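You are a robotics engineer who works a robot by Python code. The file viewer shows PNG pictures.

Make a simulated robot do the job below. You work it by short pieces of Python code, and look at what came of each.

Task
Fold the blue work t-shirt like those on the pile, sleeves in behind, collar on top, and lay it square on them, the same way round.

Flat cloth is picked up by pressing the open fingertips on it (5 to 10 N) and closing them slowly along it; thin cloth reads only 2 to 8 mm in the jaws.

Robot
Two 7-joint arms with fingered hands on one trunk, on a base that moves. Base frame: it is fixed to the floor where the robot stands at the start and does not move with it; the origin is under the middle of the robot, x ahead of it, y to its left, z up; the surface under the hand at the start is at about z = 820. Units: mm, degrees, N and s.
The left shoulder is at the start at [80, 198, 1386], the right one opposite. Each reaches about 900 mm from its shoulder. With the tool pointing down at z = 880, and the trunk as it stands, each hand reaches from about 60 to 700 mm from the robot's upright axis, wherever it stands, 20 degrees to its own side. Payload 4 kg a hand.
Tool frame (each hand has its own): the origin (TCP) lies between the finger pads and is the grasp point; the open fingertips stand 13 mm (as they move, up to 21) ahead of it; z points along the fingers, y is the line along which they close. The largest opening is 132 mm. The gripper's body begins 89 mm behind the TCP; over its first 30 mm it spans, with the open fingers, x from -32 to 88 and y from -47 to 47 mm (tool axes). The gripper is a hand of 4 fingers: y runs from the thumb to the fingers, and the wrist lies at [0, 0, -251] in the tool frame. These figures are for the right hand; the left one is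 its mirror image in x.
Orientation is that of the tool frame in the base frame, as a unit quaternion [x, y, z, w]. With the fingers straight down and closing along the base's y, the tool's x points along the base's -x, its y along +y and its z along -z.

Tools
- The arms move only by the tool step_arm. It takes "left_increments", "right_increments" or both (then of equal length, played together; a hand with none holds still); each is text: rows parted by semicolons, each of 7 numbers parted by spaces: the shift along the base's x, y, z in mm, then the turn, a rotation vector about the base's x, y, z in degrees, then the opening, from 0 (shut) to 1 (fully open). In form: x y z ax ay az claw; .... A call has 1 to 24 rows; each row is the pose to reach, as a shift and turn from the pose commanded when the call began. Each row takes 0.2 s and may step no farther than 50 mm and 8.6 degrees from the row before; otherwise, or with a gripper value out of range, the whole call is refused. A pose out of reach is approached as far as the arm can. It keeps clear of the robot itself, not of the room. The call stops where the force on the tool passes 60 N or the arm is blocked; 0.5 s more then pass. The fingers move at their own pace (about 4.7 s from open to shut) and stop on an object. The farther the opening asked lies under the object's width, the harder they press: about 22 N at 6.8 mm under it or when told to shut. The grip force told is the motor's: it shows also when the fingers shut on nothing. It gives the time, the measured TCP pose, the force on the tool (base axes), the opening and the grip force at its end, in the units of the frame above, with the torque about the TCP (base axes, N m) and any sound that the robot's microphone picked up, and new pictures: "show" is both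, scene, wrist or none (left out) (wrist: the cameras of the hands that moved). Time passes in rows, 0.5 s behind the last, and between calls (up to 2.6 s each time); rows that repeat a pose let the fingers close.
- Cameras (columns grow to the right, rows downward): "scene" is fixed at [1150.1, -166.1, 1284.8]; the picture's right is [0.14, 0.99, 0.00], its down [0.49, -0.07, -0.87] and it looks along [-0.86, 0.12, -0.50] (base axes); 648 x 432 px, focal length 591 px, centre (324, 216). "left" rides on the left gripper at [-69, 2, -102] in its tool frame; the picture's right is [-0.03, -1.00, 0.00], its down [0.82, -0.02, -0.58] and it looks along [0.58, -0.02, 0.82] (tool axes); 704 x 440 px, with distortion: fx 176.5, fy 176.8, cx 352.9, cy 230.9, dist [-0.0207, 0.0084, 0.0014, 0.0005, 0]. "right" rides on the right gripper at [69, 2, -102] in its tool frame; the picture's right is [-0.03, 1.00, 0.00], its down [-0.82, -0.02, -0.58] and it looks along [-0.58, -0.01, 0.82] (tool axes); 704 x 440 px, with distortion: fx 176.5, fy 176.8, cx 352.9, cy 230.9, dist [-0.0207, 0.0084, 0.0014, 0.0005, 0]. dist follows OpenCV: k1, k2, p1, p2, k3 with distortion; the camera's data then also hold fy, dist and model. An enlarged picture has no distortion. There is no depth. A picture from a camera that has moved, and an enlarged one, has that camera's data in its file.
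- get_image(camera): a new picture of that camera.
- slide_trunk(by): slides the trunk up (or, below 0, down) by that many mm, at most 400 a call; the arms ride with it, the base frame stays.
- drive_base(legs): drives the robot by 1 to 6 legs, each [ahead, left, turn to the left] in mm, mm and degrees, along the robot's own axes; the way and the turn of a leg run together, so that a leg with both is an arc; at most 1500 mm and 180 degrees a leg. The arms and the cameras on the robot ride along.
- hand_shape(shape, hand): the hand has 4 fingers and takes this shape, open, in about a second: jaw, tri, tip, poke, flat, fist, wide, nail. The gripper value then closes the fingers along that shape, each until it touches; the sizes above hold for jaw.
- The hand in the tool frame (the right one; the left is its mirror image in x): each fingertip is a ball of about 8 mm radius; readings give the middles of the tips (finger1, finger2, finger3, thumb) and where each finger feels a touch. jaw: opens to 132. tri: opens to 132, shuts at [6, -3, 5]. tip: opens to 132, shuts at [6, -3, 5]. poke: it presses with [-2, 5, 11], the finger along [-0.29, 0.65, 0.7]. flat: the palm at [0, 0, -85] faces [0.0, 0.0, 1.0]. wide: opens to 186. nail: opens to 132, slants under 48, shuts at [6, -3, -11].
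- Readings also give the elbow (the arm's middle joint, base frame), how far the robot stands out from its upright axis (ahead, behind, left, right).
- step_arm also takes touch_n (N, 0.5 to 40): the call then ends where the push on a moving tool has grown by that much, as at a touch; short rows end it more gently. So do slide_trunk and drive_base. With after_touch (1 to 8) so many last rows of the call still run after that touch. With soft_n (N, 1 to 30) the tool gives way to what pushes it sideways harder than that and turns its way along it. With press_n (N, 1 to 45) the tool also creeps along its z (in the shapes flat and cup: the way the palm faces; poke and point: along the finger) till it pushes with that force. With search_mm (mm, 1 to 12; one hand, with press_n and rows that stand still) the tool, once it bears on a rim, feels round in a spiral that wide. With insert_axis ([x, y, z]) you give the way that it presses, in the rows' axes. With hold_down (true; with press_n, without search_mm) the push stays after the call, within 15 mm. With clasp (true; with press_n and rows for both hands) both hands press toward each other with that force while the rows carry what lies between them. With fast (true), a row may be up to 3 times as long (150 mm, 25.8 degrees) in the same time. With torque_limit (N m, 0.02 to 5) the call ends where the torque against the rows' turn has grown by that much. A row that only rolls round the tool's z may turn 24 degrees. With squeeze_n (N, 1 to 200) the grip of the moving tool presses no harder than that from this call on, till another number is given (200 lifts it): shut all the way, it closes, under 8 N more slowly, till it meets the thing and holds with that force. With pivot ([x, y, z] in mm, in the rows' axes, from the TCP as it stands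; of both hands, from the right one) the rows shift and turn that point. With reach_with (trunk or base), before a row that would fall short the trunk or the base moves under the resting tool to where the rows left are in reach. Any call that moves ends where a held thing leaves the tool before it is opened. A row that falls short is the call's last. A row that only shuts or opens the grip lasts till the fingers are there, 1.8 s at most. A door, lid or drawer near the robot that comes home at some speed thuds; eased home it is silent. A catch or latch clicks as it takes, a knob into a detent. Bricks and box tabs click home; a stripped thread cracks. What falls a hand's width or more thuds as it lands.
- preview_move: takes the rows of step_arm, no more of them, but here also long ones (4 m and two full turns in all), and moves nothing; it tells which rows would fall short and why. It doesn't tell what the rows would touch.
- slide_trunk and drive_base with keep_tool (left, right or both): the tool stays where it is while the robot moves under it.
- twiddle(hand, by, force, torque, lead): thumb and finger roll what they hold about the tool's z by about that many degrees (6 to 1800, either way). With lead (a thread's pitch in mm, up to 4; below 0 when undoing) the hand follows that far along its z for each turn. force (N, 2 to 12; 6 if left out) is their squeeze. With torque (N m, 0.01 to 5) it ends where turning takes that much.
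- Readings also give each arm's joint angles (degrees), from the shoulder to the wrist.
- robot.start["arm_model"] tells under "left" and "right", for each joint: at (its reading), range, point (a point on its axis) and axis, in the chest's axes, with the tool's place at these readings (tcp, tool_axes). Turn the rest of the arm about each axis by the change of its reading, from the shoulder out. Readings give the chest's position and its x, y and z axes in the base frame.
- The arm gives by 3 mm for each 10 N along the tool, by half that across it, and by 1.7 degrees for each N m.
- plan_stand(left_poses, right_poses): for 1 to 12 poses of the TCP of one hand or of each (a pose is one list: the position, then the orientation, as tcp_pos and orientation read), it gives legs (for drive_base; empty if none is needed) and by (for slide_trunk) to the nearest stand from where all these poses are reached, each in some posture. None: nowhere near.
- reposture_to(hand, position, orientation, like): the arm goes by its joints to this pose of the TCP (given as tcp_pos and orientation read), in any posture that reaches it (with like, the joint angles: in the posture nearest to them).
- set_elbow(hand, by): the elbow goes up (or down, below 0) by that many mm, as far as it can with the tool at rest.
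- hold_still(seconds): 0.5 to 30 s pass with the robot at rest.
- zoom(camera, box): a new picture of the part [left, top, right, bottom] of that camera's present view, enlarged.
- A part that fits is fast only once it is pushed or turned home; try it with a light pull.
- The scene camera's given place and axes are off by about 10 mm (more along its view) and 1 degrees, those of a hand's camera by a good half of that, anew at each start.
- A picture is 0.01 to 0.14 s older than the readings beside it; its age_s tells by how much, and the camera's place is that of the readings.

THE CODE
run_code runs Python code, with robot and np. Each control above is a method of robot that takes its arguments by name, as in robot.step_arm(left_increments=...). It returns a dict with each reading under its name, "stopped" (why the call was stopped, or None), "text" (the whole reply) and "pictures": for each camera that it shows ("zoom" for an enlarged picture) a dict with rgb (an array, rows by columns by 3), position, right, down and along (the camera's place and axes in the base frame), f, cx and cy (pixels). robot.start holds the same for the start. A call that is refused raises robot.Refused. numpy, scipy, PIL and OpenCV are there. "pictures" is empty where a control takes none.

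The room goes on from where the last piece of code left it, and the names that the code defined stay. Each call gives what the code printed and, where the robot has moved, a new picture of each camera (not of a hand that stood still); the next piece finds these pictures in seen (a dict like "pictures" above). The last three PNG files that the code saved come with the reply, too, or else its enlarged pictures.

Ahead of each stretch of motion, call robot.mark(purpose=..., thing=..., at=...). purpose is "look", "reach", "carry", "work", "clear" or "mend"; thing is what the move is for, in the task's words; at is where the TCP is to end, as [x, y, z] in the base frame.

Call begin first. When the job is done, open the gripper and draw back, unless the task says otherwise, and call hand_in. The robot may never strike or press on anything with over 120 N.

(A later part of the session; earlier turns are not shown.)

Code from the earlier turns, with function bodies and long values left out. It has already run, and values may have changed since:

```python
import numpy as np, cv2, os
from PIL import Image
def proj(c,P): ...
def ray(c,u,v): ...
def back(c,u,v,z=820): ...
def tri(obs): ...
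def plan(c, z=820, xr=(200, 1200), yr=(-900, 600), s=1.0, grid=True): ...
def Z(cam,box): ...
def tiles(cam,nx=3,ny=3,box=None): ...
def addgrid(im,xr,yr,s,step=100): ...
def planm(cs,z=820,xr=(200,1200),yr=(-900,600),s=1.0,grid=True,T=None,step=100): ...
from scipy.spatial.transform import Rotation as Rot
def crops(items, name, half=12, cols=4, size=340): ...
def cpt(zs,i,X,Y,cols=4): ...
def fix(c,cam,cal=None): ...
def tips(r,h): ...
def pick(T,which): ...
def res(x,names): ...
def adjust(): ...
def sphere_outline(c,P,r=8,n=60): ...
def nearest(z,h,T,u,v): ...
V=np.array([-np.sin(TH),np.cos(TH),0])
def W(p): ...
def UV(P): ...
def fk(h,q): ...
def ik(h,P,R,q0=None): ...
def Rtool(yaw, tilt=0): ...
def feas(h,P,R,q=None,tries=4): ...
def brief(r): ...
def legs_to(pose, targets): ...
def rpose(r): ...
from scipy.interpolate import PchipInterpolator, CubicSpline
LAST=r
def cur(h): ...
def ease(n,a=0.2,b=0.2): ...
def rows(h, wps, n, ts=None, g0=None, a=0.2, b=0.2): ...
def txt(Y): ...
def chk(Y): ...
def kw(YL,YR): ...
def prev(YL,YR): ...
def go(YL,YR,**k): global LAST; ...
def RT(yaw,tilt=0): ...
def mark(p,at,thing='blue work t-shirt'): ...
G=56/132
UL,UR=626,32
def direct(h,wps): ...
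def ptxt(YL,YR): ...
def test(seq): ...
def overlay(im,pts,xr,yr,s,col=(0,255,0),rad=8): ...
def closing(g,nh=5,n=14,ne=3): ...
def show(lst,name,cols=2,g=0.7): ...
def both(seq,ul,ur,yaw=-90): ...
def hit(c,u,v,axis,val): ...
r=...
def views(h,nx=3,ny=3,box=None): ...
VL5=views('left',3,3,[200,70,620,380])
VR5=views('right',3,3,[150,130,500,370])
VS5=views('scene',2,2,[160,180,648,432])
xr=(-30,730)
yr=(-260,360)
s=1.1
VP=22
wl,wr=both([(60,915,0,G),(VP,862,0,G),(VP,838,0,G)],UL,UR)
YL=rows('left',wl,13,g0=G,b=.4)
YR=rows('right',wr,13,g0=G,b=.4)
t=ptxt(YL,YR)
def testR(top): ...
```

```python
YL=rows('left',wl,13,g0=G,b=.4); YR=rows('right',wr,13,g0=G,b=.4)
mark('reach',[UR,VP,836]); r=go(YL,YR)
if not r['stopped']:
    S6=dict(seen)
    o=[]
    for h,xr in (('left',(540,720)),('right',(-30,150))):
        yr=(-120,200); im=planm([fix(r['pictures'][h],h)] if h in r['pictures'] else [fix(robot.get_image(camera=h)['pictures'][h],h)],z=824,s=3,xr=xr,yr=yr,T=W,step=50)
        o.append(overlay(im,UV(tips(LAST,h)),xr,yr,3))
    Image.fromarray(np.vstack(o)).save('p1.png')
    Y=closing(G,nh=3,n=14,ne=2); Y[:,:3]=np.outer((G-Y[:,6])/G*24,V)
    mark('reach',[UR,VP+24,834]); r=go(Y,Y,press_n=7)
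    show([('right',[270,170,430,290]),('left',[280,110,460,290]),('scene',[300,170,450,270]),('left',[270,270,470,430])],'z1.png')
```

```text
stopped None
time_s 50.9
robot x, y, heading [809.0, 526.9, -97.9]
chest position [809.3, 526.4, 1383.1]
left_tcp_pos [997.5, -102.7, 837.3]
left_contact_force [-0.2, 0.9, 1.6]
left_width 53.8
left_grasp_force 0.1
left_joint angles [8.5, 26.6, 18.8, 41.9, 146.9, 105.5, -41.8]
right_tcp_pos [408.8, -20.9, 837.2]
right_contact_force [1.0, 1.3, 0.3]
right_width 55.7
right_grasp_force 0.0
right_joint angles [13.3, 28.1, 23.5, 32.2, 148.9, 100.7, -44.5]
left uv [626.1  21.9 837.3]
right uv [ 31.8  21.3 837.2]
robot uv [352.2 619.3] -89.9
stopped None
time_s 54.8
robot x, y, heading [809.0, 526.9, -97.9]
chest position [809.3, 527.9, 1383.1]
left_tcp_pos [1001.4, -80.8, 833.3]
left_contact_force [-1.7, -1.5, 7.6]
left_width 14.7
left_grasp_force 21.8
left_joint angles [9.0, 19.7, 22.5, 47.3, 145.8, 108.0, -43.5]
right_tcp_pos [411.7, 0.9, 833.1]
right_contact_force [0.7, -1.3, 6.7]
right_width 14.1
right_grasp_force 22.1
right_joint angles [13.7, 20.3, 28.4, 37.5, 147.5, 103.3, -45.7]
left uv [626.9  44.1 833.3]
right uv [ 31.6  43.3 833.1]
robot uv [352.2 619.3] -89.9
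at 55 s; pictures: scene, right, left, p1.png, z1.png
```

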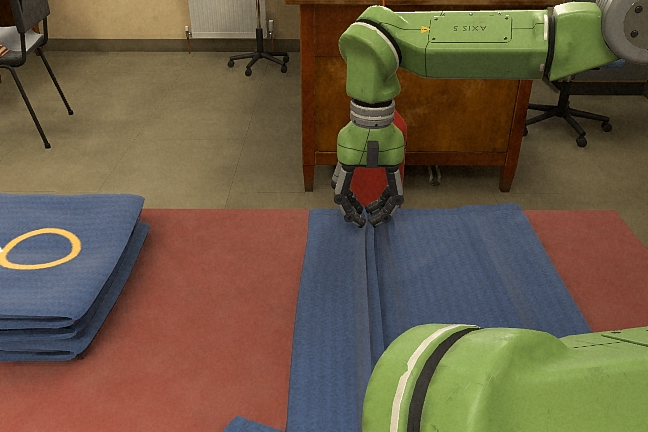

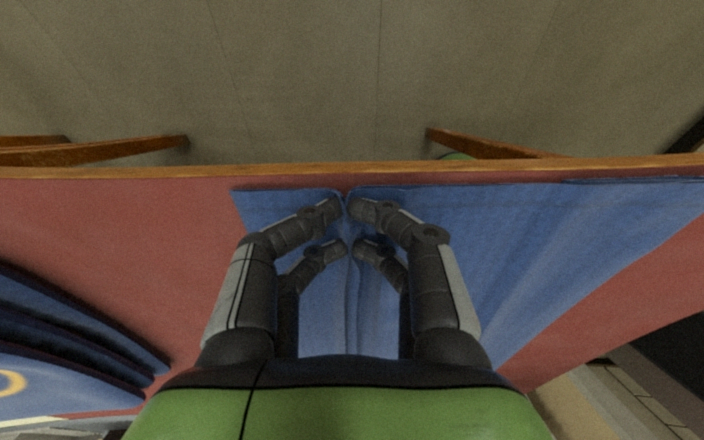

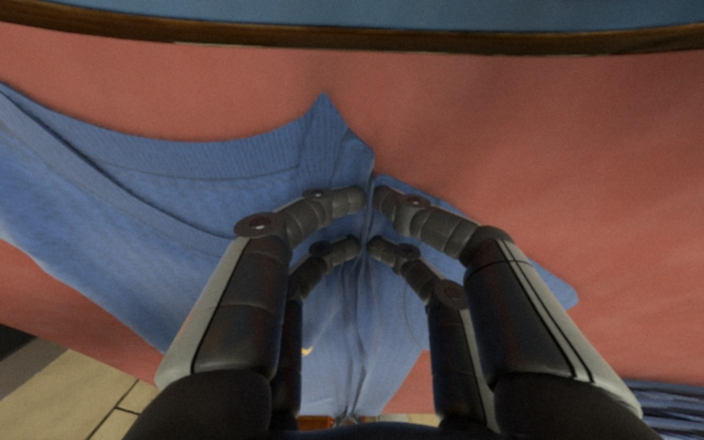

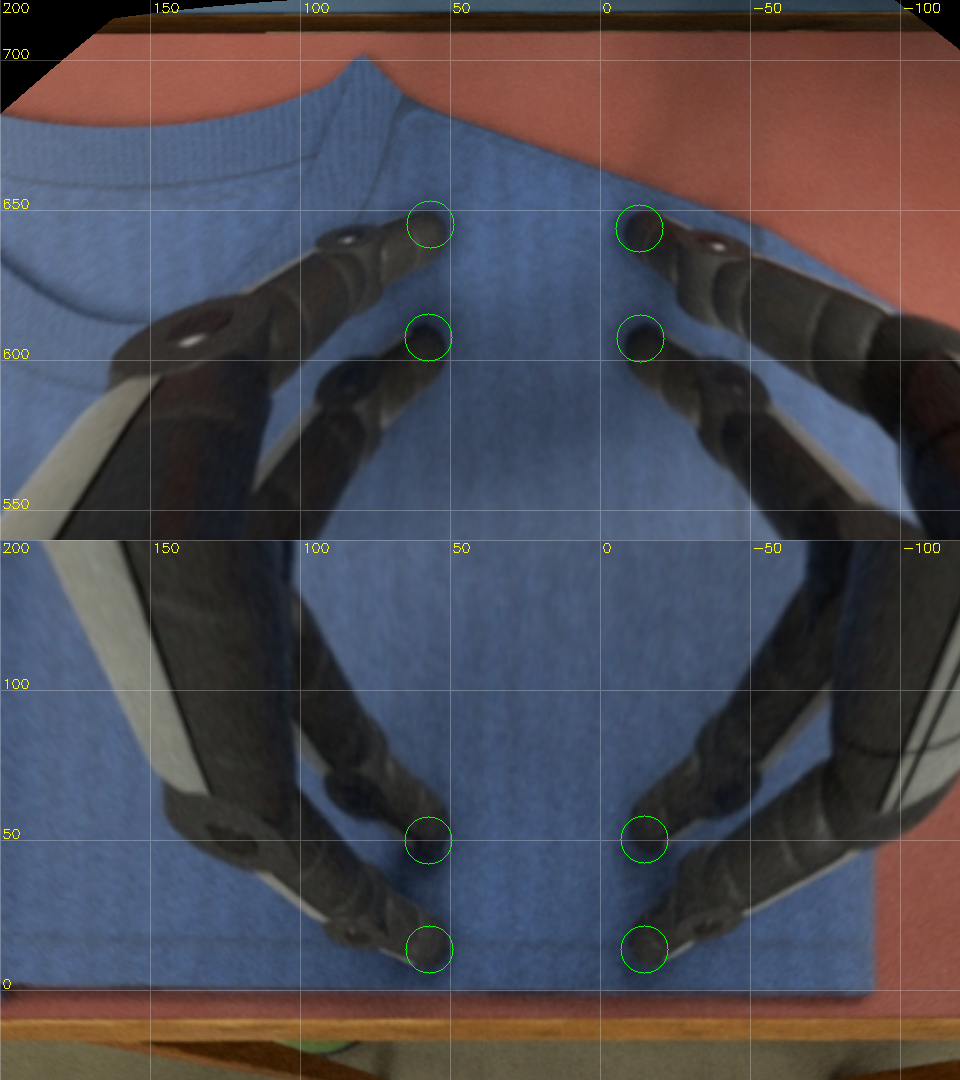

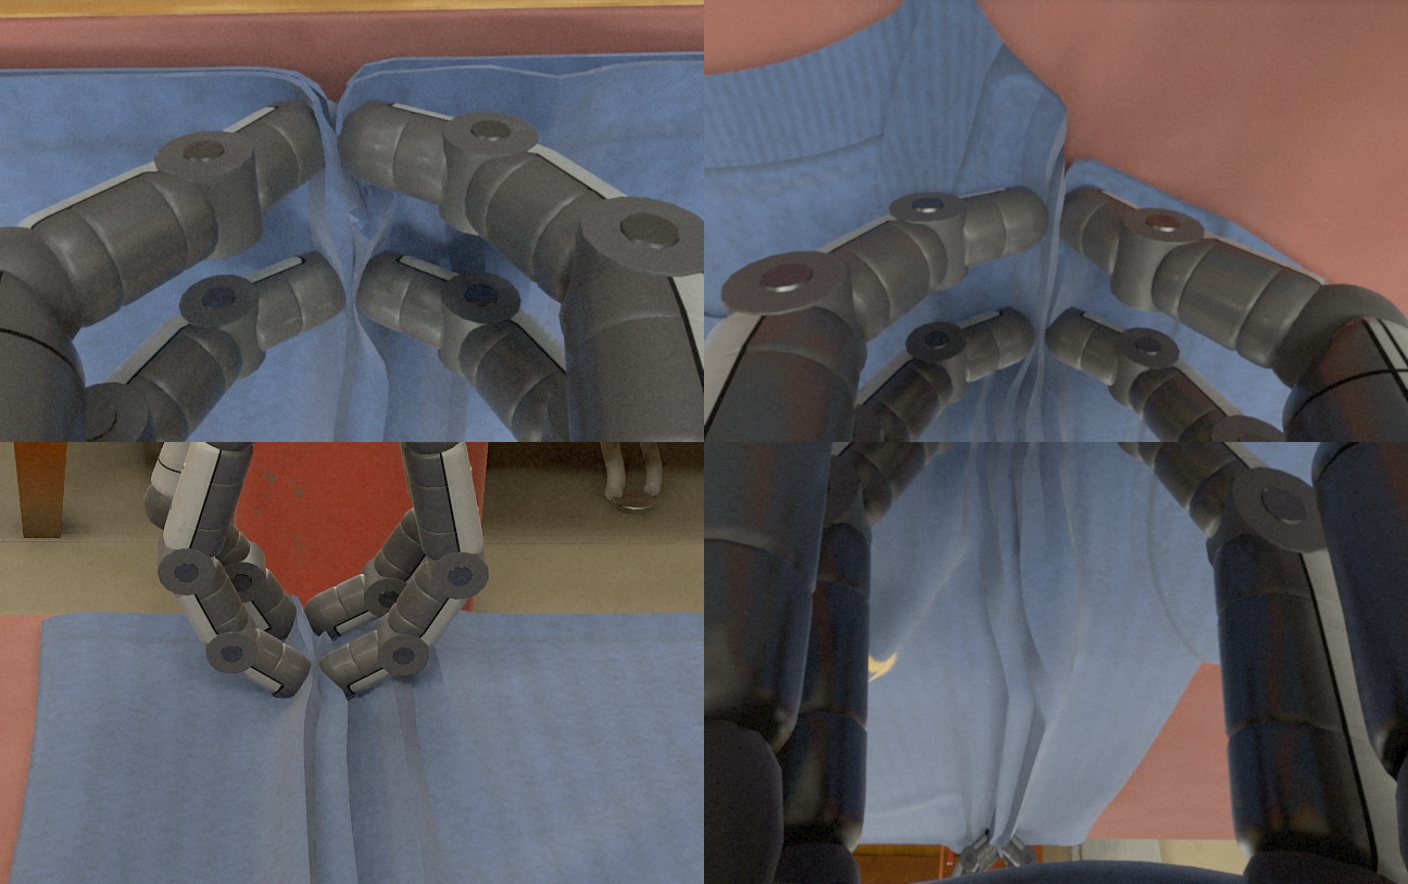

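```python
def liftR(vt,zt,tt):
    seq=[(58,858,1,0),(110,908,6,0),(190,988,tt*.6,0),(vt,zt,tt,0)]
    wl,wr=both(seq,UL+3,UR-2)
    return rows('left',wl,24,g0=0),rows('right',wr,24,g0=0)
for top in [(280,1075,26),(280,1075,30),(280,1075,34),(300,1075,34),(320,1075,34),(300,1075,38),(330,1075,38),(280,1100,34)]:
    print(top,ptxt(*liftR(*top))[:330])
```

```text
(280, 1075, 26) every row is in reach
(280, 1075, 30) every row is in reach
(280, 1075, 34) every row is in reach
(300, 1075, 34) left hand would fall short: row 22, 23, 24 (row 22: the arm would meet the robot's body; short by 10.0 mm and 1.0 degrees; no clear posture reaches the last pose from here; it does with the base 0.0 mm ahead and 100.0 to the left; it does with the tool turned by [-9.0, 10.0, -6.0] degrees about the base axes; with reach_with the
(320, 1075, 34) left hand would fall short: row 22, 23, 24 (row 22: the arm would meet the robot's body; short by 12.0 mm and 1.0 degrees; no clear posture reaches the last pose from here; it does with the base -71.0 mm ahead and 71.0 to the left; it does with the tool turned by [-15.0, 2.0, 0.0] degrees about the base axes; with reach_with the
(300, 1075, 38) left hand would fall short: row 21, 22, 23, 24 (row 21: the arm would meet the robot's body; short by 5.0 mm and 0.0 degrees; no clear posture reaches the last pose from here; it does with the base 0.0 mm ahead and 100.0 to the left; it does with the tool turned by [-9.0, 10.0, -7.0] degrees about the base axes; with reach_with 
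(330, 1075, 38) left hand would fall short: row 20, 21, 22, 23, 24 (row 20: the arm would meet the robot's body; short by 19.0 mm and 2.0 degrees; no clear posture reaches the last pose from here; it does with the base -71.0 mm ahead and 71.0 to the left; it does with the tool turned by [-15.0, 2.0, 0.0] degrees about the base axes; with reach_
(280, 1100, 34) every row is in reach
at 55 s; pictures: scene
```

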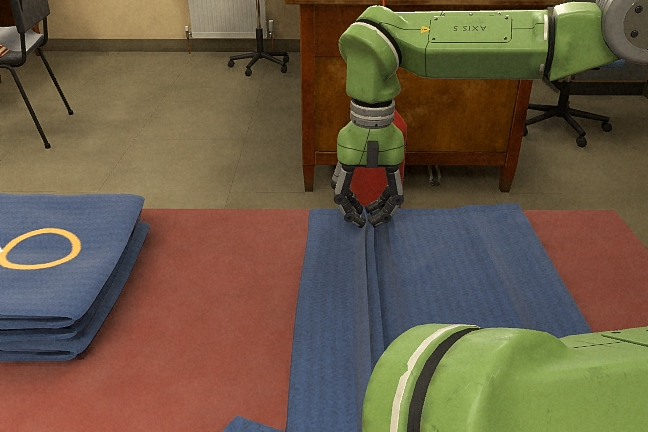

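```python
wl,wr=both([(56,858,0,0),(130,940,5,0)],UL+3,UR-2)
YL=rows('left',wl,11,g0=0,a=.3,b=.2); YR=rows('right',wr,11,g0=0,a=.3,b=.2)
mark('work',[UR-2,130,940]); r=go(YL,YR)
if not r['stopped'] and min(r['left_width'],r['right_width'])>4:
    mark('work',[UR-2,175,940]); LAST=r=robot.drive_base(legs=[[-45,0,0]]); brief(r)
    def liftR(vt,zt,tt):
        wl,wr=both([(222,1005,(tt+5)/2,0),(vt,zt,tt,0)],UL+3,UR-2)
        return rows('left',wl,12,g0=0),rows('right',wr,12,g0=0)
    for top in [(282,1075,16),(282,1075,20),(282,1075,24),(322,1075,20),(322,1075,24),(322,1075,28)]:
        print(top,ptxt(*liftR(*top))[:200])
    show([('right',[250,120,520,290]),('left',[200,80,470,290])],'z1.png')
```

```text
stopped None
time_s 57.5
robot x, y, heading [809.0, 526.9, -97.9]
chest position [809.4, 528.1, 1383.0]
left_tcp_pos [1015.1, 5.9, 936.7]
left_contact_force [-1.6, 0.6, 0.0]
left_width 12.3
left_grasp_force 21.8
left_joint angles [11.3, -11.7, 50.5, 72.7, 129.8, 135.8, -61.9]
right_tcp_pos [423.1, 89.5, 935.7]
right_contact_force [4.4, -0.9, -1.0]
right_width 11.5
right_grasp_force 22.2
right_joint angles [17.8, -13.9, 59.8, 61.8, 135.1, 129.2, -64.0]
left uv [628.5 131.8 936.7]
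right uv [ 30.6 132.6 935.7]
robot uv [352.2 619.3] -89.9
stopped None
time_s 59.0
robot x, y, heading [813.5, 578.6, -98.2]
chest position [816.5, 577.8, 1383.1]
left_tcp_pos [1022.0, 54.7, 938.6]
left_contact_force [-1.1, -0.2, 0.0]
left_width 12.3
left_grasp_force 21.7
left_joint angles [11.3, -11.9, 50.6, 72.8, 129.7, 135.9, -62.0]
right_tcp_pos [429.9, 138.4, 937.7]
right_contact_force [4.1, 0.5, -1.5]
right_width 11.2
right_grasp_force 22.1
right_joint angles [17.9, -14.2, 59.9, 61.9, 135.1, 129.4, -64.1]
left uv [628.6 181.1 938.6]
right uv [ 30.6 182.  937.7]
robot uv [349.5 671.1] -90.2
(282, 1075, 16) left hand would fall short: row 11, 12 (row 11: the arm would meet the robot's body; short by 6.0 mm and 0.0 degrees; no clear posture reaches the last pose from here; it does with the base 71.0 mm ah
(282, 1075, 20) every row is in reach
(282, 1075, 24) every row is in reach
(322, 1075, 20) left hand would fall short: row 11, 12 (row 11: the arm would meet the robot's body; short by 6.0 mm and 0.0 degrees; no clear posture reaches the last pose from here; it does with the base 71.0 mm ah
(322, 1075, 24) every row is in reach
(322, 1075, 28) every row is in reach
at 60 s; pictures: scene, right, left, z1.png
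```

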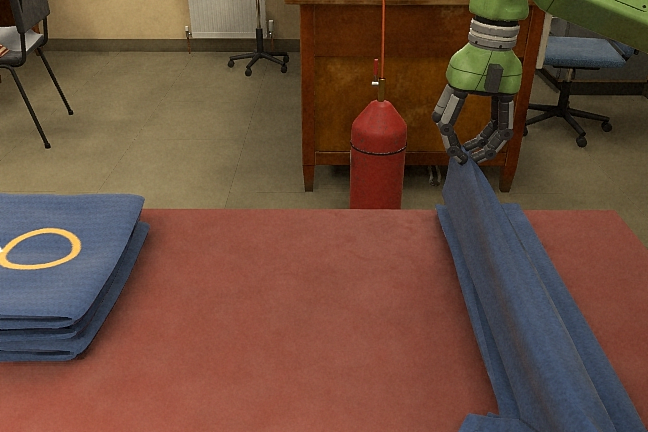

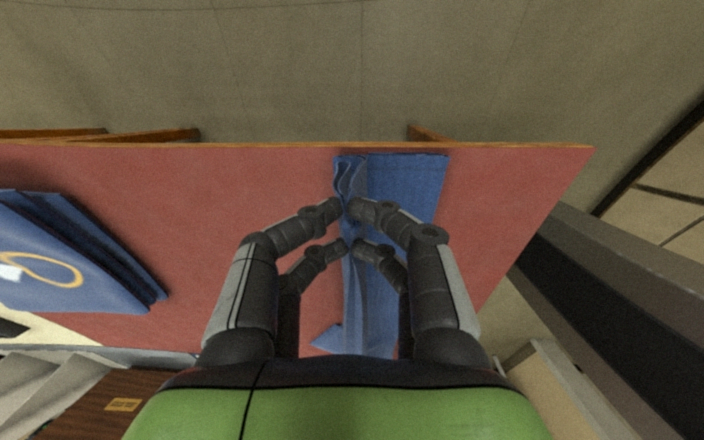

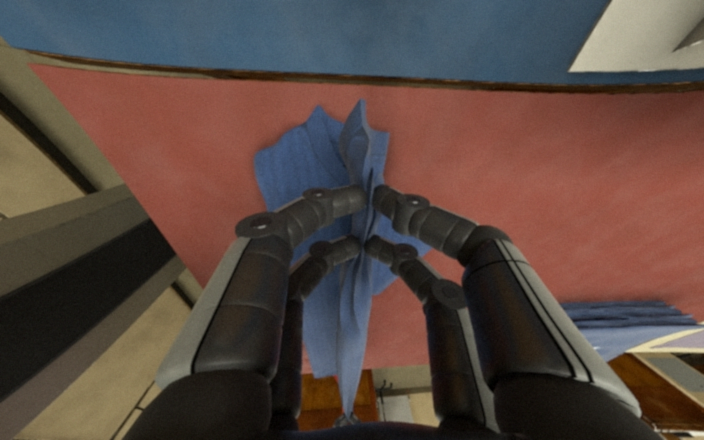

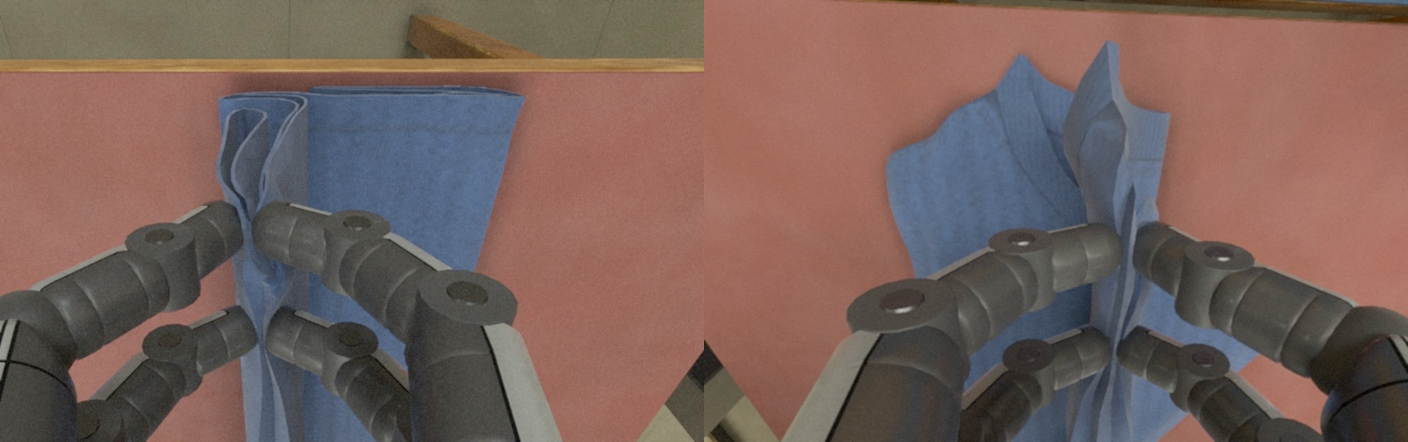

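```python
YL,YR=liftR(283,1076,25)
t=ptxt(YL,YR); print(chk(YL),t)
if 'every row' in t:
    mark('work',[UR-2,283,1076]); r=go(YL,YR)
    show([('right',[280,120,440,240]),('right',[270,230,440,360]),('left',[270,80,450,230]),('left',[280,240,450,430])],'z1.png')
```

```text
(np.float64(16.8), np.float64(2.3)) every row is in reach
stopped stopped in row 11 (left hand): the arm was blocked (arm near the robot's body); the commanded pose is now the measured one
time_s 63.4
robot x, y, heading [813.5, 578.4, -98.2]
chest position [815.7, 573.6, 1380.7]
left_tcp_pos [1033.3, 133.6, 1055.5]
left_contact_force [-0.2, 1.4, 0.6]
left_width 12.2
left_grasp_force 22.0
left_joint angles [19.0, -41.7, 65.4, 107.2, 133.0, 140.7, -69.8]
right_tcp_pos [440.5, 216.1, 1055.1]
right_contact_force [1.8, 0.4, 1.1]
right_width 10.7
right_grasp_force 21.9
right_joint angles [28.1, -43.0, 72.5, 98.4, 138.5, 137.6, -75.2]
left uv [ 628.8  260.8 1055.5]
right uv [  30.3  260.4 1055.1]
robot uv [349.5 670.9] -90.2
at 64 s; hardest press of base, trunk or arm so far: 47 N; pictures: scene, right, left, z1.png
```

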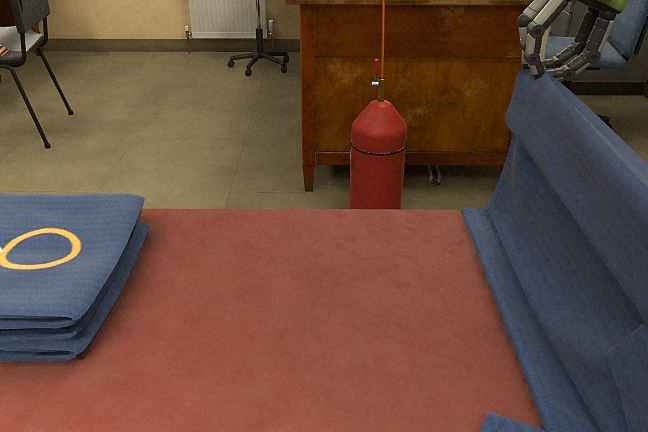

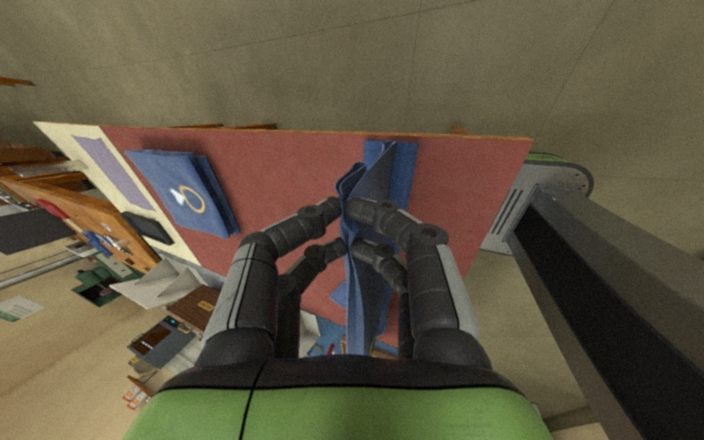

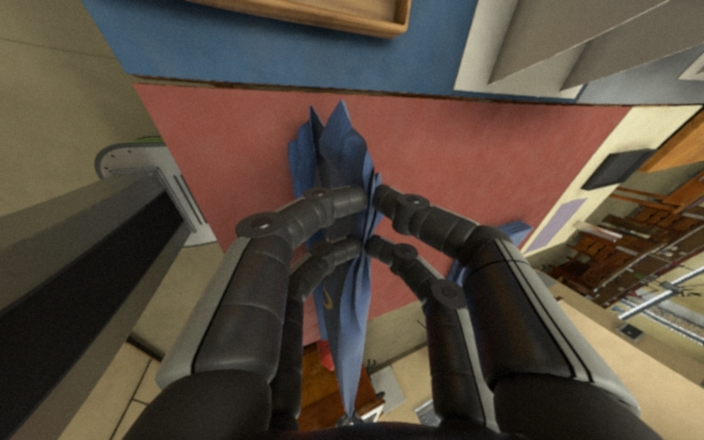

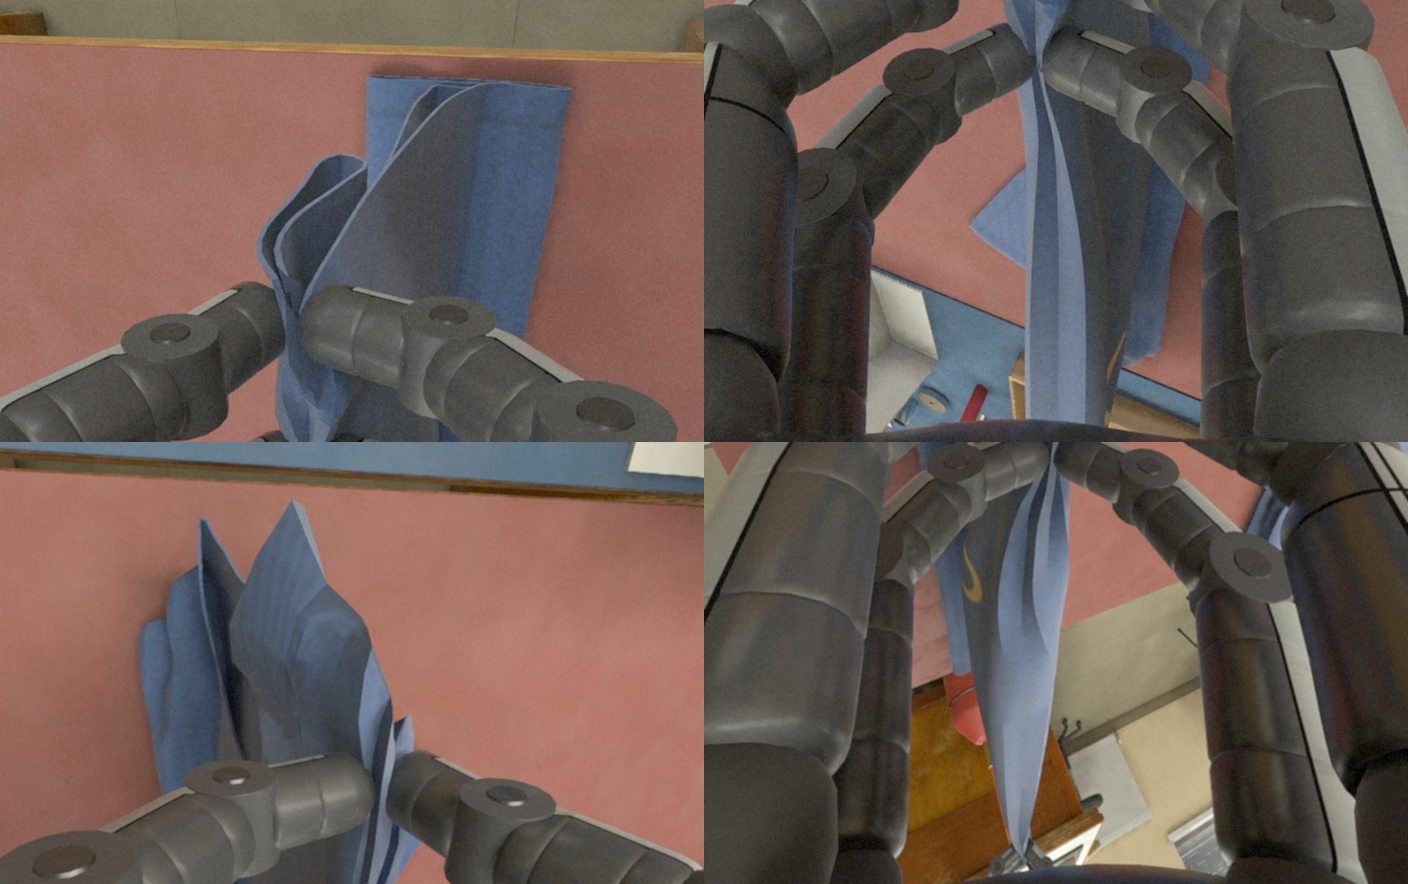

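```python
print(r['text'])
zb=fix(Z('right',[270,230,440,360]),'right'); za=fix(Z('right',[280,120,440,240]),'right')
print('lying sleeve tip',hit(zb,972-704,228,2,824),'flap L edge',hit(za,370,77,2,824),'fold L',hit(za,570,88,2,826))
show([('scene',[440,250,648,432]),('right',[325,265,395,325]),('left',[345,160,415,215]),('left',[330,240,410,330])],'z1.png',g=.6)
for h in ('left','right'):
    p,R,pts,axs=fk(h,r[h+'_joint angles']); print(h,np.round(pts[2:6]).tolist())
```

```text
time_s: 63.4
left_tcp_pos: [1033.3, 133.6, 1055.5]
left_orientation: [0.07, 0.978, -0.194, -0.012]
left_contact_force: [-0.2, 1.4, 0.6]
left_ft_torque: [-0.06, 0.27, -0.05]
left_width: 12.2
left_grasp_force: 22.0
left_shape: jaw
left_fingertips: [[-17.7, 6.7, 1.9], [18.2, 7.3, 3.8], [17.1, -10.4, 2.6], [-19.0, -10.9, 3.0]]
left_joint angles: [19.0, -41.7, 65.4, 107.2, 133.0, 140.7, -69.8]
left_elbow: [999.0, 480.0, 1116.0]
right_tcp_pos: [440.5, 216.1, 1055.1]
right_orientation: [0.069, 0.979, -0.192, -0.014]
right_contact_force: [1.8, 0.4, 1.1]
right_ft_torque: [-0.05, 0.23, 0.07]
right_width: 10.7
right_grasp_force: 21.9
right_shape: jaw
right_fingertips: [[17.8, 6.2, 2.2], [-18.3, 8.2, 1.6], [-17.8, -8.2, 3.4], [18.3, -10.8, 4.7]]
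right_joint angles: [28.1, -43.0, 72.5, 98.4, 138.5, 137.6, -75.2]
right_elbow: [610.0, 524.0, 1130.0]
left joints allow a turn about the tool's z of: [0.0, -260.0]
right joints allow a turn about the tool's z of: [260.0, 0.0]
the right upper arm leant on something, up to 49 N
trunk travel left (down, up): [-790.0, 50.0]
robot x, y, heading: [813.5, 578.4, -98.2]
stands out: [450.0, 280.0, 370.0, 420.0]
chest position: [815.7, 573.6, 1380.7]
chest axes: [[-0.1392, -0.9903, -0.0015], [0.9903, -0.1392, 0.0003], [-0.0005, -0.0014, 1.0]]
hardest press of base, trunk or arm so far: 47 N
stops so far: 2
stopped in row 11 (left hand): the arm was blocked (arm near the robot's body); the commanded pose is now the measured one
lying sleeve tip [532.7  70.3 824. ] flap L edge [  2.5 193.  824. ] fold L [  2.9 285.9 826. ]
left [[-26.0, 161.0, -125.0], [69.0, 194.0, -264.0], [161.0, 226.0, -228.0], [309.0, 277.0, -92.0]]
right [[-22.0, -143.0, -123.0], [79.0, -197.0, -251.0], [166.0, -244.0, -219.0], [311.0, -321.0, -92.0]]
at 66 s; hardest press of base, trunk or arm so far: 47 N; pictures: z1.png
```

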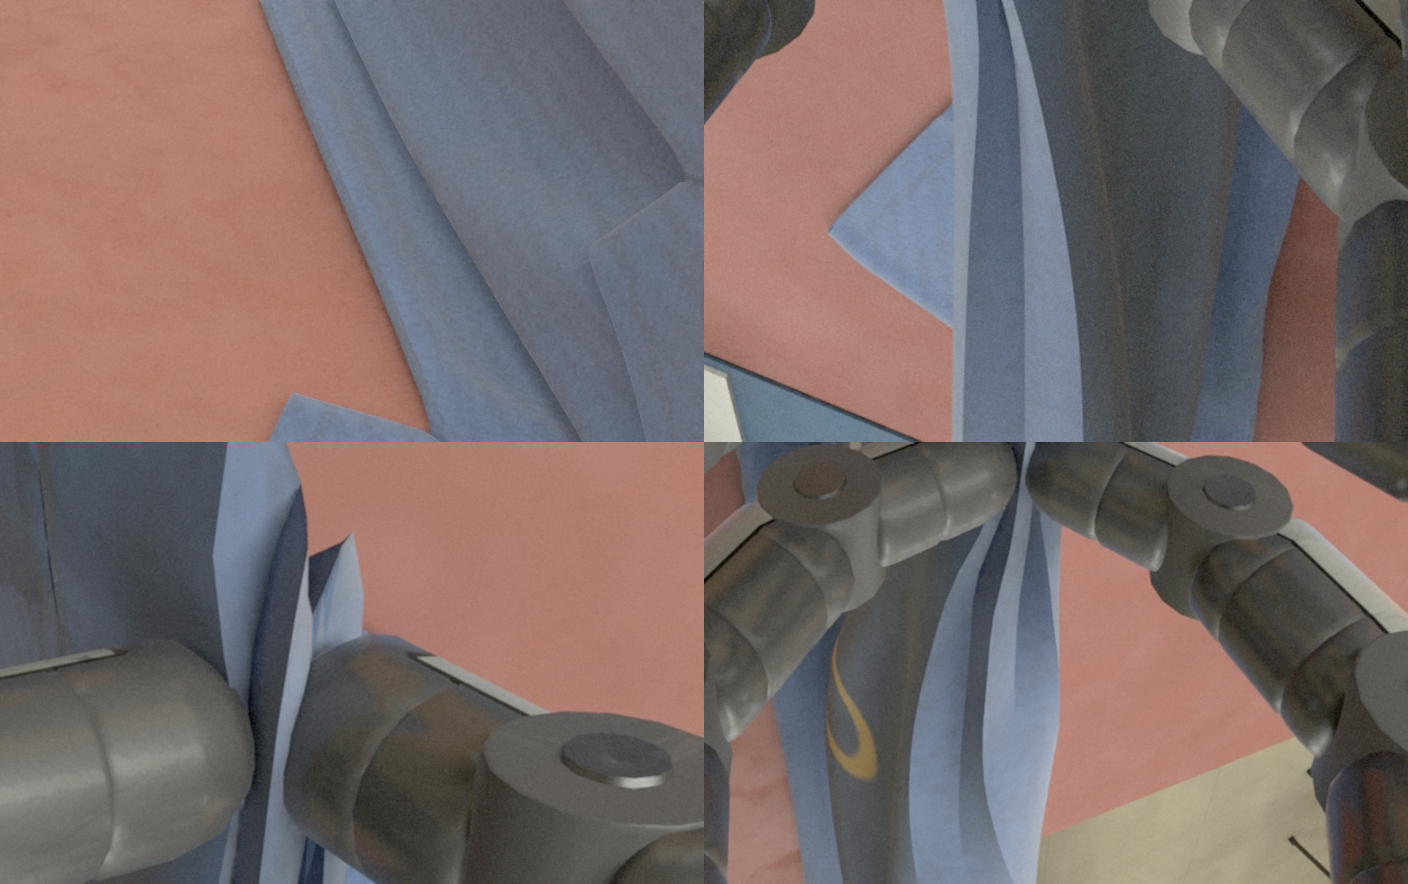

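```python
def notes(r):
    for l in r['text'].split('\n'):
        if not any(l.startswith(p) for p in ('left_','right_','time_s','robot x','chest','stands','trunk travel')): print('>',l)
def j3pt(r):
    for h in ('left','right'): print(h,'J3 point',np.round(fk(h,r[h+'_joint angles'])[2][2]))
mark('mend',[UR-2,260,1055]); LAST=r=robot.drive_base(legs=[[-55,0,0]],keep_tool='both'); brief(r); notes(r); j3pt(r)
wl,wr=both([(268,1081,23,0)],UL+3,UR-2)
YL=rows('left',wl,4,g0=0); YR=rows('right',wr,4,g0=0)
t=ptxt(YL,YR); print(t)
wl2,wr2=both([(285,1110,23,0)],UL+3,UR-2); print('margin:',ptxt(rows('left',wl2,6,g0=0),rows('right',wr2,6,g0=0))[:300])
```

```text
stopped None
time_s 67.2
robot x, y, heading [826.4, 635.8, -98.0]
chest position [823.9, 630.9, 1380.8]
left_tcp_pos [1033.8, 135.5, 1056.0]
left_contact_force [-0.4, 1.9, 0.4]
left_width 12.2
left_grasp_force 22.1
left_joint angles [15.5, -29.9, 64.4, 96.1, 132.4, 139.7, -66.4]
right_tcp_pos [441.1, 218.5, 1055.6]
right_contact_force [1.5, -0.7, -1.1]
right_width 10.7
right_grasp_force 21.8
right_joint angles [23.3, -30.9, 70.6, 87.9, 137.8, 136.1, -70.3]
left uv [ 629.   262.8 1056. ]
right uv [  30.6  262.8 1055.6]
robot uv [354.3 729.5] -90.0
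> hardest press of base, trunk or arm so far: 47 N
> stops so far: 2
left J3 point [  -1.  175. -145.]
right J3 point [   0. -163. -144.]
every row is in reach
margin: every row is in reach
at 67 s; hardest press of base, trunk or arm so far: 47 N; pictures: scene
```

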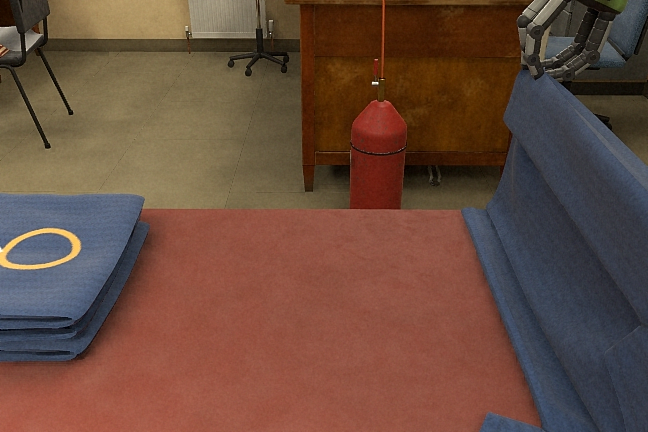

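```python
wl,wr=both([(268,1082,24,0)],UL+3,UR-2)
YL=rows('left',wl,4,g0=0); YR=rows('right',wr,4,g0=0)
mark('work',[UR-2,268,1082]); r=go(YL,YR); notes(r); j3pt(r)
show([('right',[280,120,440,240]),('right',[300,240,420,340]),('left',[270,80,450,230]),('scene',[440,250,648,432])],'z1.png',g=.6)
```

```text
stopped None
time_s 69.4
robot x, y, heading [826.4, 635.5, -98.0]
chest position [823.6, 628.6, 1380.8]
left_tcp_pos [1034.6, 138.7, 1081.5]
left_contact_force [-1.3, 1.0, 0.5]
left_width 12.0
left_grasp_force 21.9
left_joint angles [16.1, -32.1, 69.3, 96.7, 130.1, 143.6, -69.4]
right_tcp_pos [440.6, 223.3, 1081.3]
right_contact_force [0.7, 0.0, -0.7]
right_width 10.7
right_grasp_force 22.1
right_joint angles [24.6, -33.2, 74.4, 89.9, 136.7, 139.4, -72.8]
left uv [ 629.4  266.1 1081.5]
right uv [  29.4  267.5 1081.3]
robot uv [354.3 729.2] -90.0
> left joints allow a turn about the tool's z of: [70.0, -250.0]
> right joints allow a turn about the tool's z of: [260.0, -80.0]
> hardest press of base, trunk or arm so far: 47 N
> stops so far: 2
left J3 point [  -6.  173. -142.]
right J3 point [  -4. -159. -140.]
at 70 s; hardest press of base, trunk or arm so far: 47 N; pictures: scene, right, left, z1.png
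```

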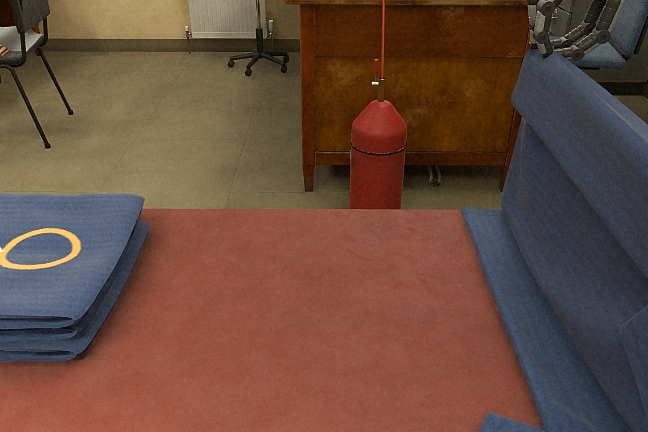

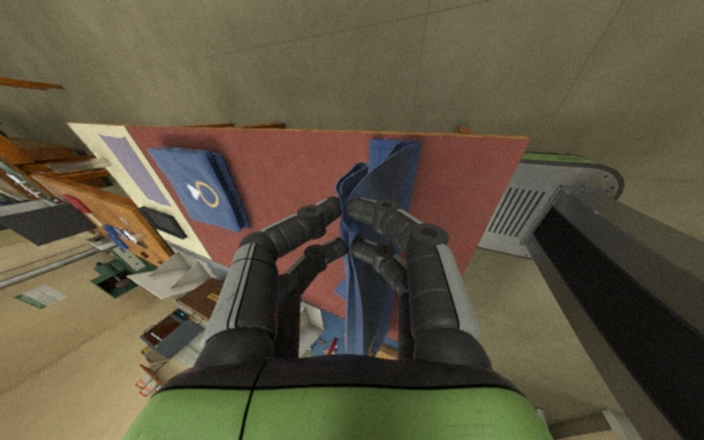

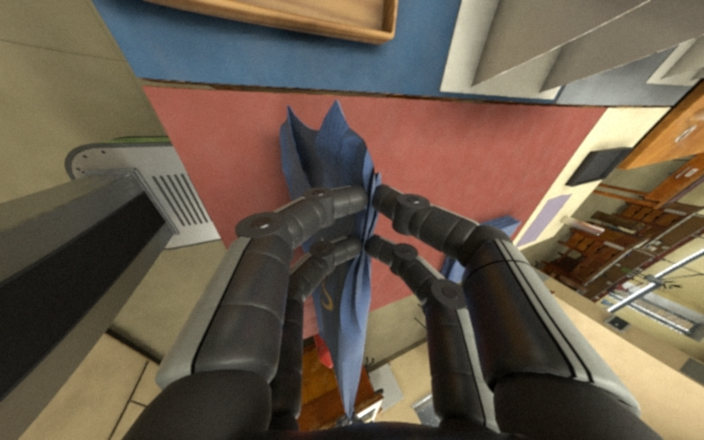

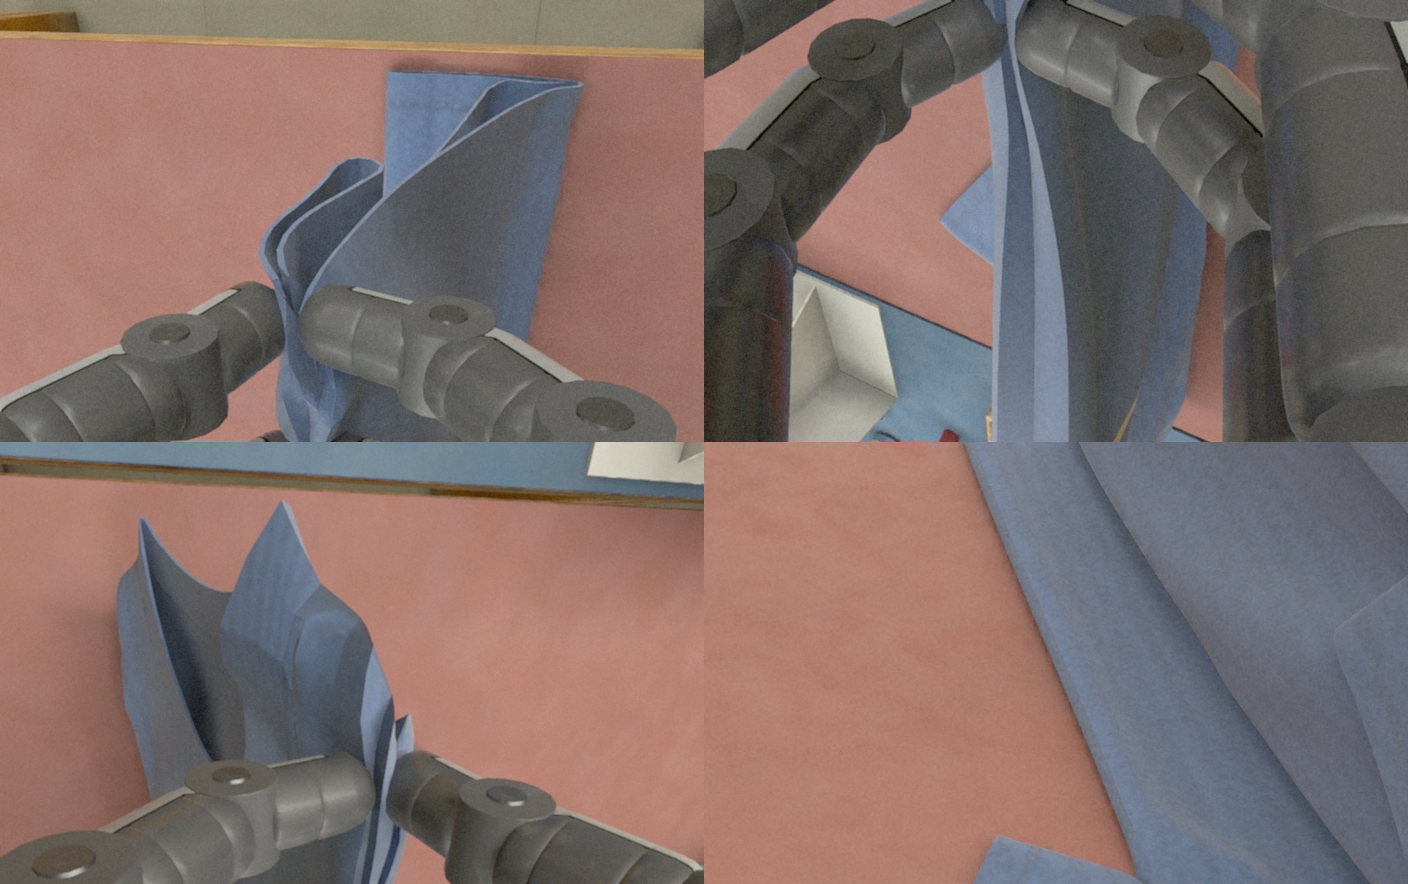

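```python
zs=fix(Z('scene',[440,250,648,432]),'scene')
print('sleeve corner',hit(zs,1336-704,632-442,0,393))
za=fix(Z('right',[280,120,440,240]),'right')
print('flap R edge',hit(za,360,158,0,2),hit(za,360,158,0,8),'foldL',hit(za,583,84,2,835),'inner',hit(za,495,83,2,832),'flapL',hit(za,388,71,2,824))
show([('scene',[560,250,648,432]),('left',[345,200,420,300])],'z1.png',g=.6)
```

```text
sleeve corner [393.  257.5 925.6]
flap R edge [  2.  242.4 993.6] [  8.  233.6 971. ] foldL [  2.3 288.7 835. ] inner [  4.2 248.5 832. ] flapL [  2.3 191.2 824. ]
at 70 s; hardest press of base, trunk or arm so far: 47 N; pictures: z1.png
```

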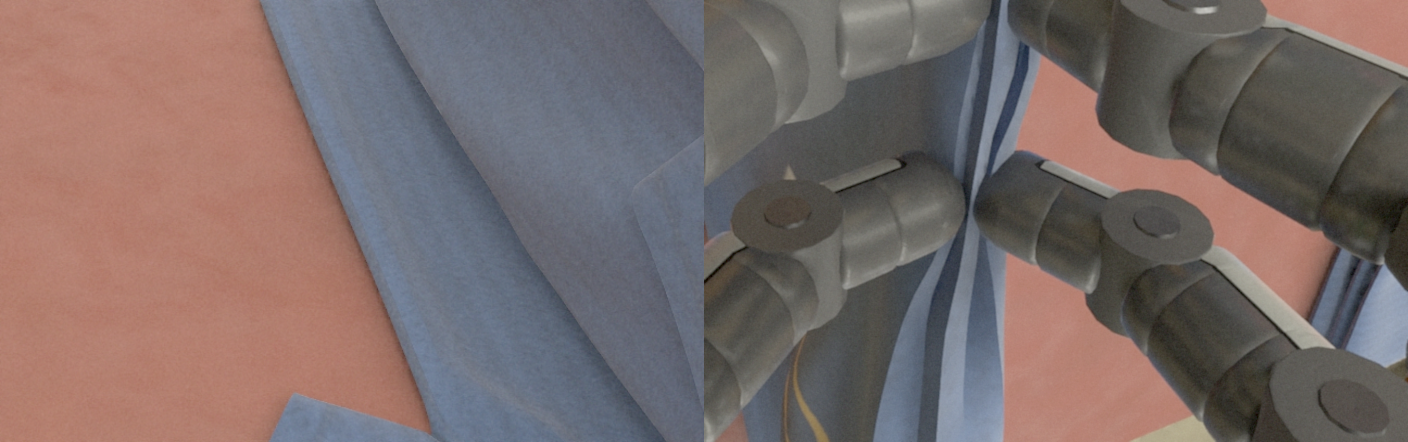

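```python
wl,wr=both([(261,1068,22,0),(232,1054,18,0),(192,1004,10,0),(150,945,2,0)],UL+3,UR-2)
YL=rows('left',wl,15,g0=0,a=.15,b=.15); YR=rows('right',wr,15,g0=0,a=.15,b=.15)
t=ptxt(YL,YR); print(chk(YL),t)
if 'every row' in t:
    mark('work',[UR-2,150,945]); r=go(YL,YR); notes(r); j3pt(r)
    if not r['stopped']:
        mark('work',[UR-2,150,945]); LAST=r=robot.drive_base(legs=[[80,-6,0]],keep_tool='both'); brief(r); notes(r); j3pt(r)
    show([('right',[290,130,450,240]),('right',[280,240,440,360]),('left',[250,80,450,230]),('scene',[380,130,648,432])],'z1.png',g=.6)
```

```text
(np.float64(14.8), np.float64(1.7)) every row is in reach
stopped None
time_s 73.4
robot x, y, heading [826.4, 635.5, -98.0]
chest position [823.2, 626.2, 1380.8]
left_tcp_pos [1017.3, 24.0, 944.4]
left_contact_force [0.5, 1.4, 1.5]
left_width 11.8
left_grasp_force 22.0
left_joint angles [9.4, 9.7, 43.4, 53.8, 132.5, 131.9, -57.3]
right_tcp_pos [425.1, 106.0, 945.5]
right_contact_force [2.3, 0.4, -1.2]
right_width 10.2
right_grasp_force 21.6
right_joint angles [14.6, 11.3, 47.0, 45.9, 135.0, 128.2, -60.6]
left uv [628.2 150.1 944.4]
right uv [ 30.3 149.2 945.5]
robot uv [354.3 729.2] -90.0
> left joints allow a turn about the tool's z of: [120.0, -240.0]
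> right joints allow a turn about the tool's z of: [240.0, -120.0]
> hardest press of base, trunk or arm so far: 47 N
> stops so far: 2
left J3 point [ 107.  202. -165.]
right J3 point [ 111. -206. -164.]
stopped None
time_s 75.8
robot x, y, heading [810.5, 547.9, -97.8]
chest position [806.8, 549.4, 1380.8]
left_tcp_pos [1018.2, 24.8, 945.6]
left_contact_force [-0.9, 0.1, -0.4]
left_width 11.8
left_grasp_force 22.1
left_joint angles [12.1, -11.0, 55.4, 66.6, 127.2, 139.6, -65.3]
right_tcp_pos [425.5, 106.8, 945.5]
right_contact_force [2.6, 1.9, 0.1]
right_width 10.2
right_grasp_force 22.0
right_joint angles [16.6, -10.7, 60.3, 59.1, 130.0, 135.9, -67.6]
left uv [628.9 151.  945.6]
right uv [ 30.6 150.1 945.5]
robot uv [350.7 640.3] -89.8
> hardest press of base, trunk or arm so far: 47 N
> stops so far: 2
left J3 point [  48.  191. -165.]
right J3 point [  50. -189. -165.]
at 76 s; hardest press of base, trunk or arm so far: 47 N; pictures: scene, right, left, z1.png
```

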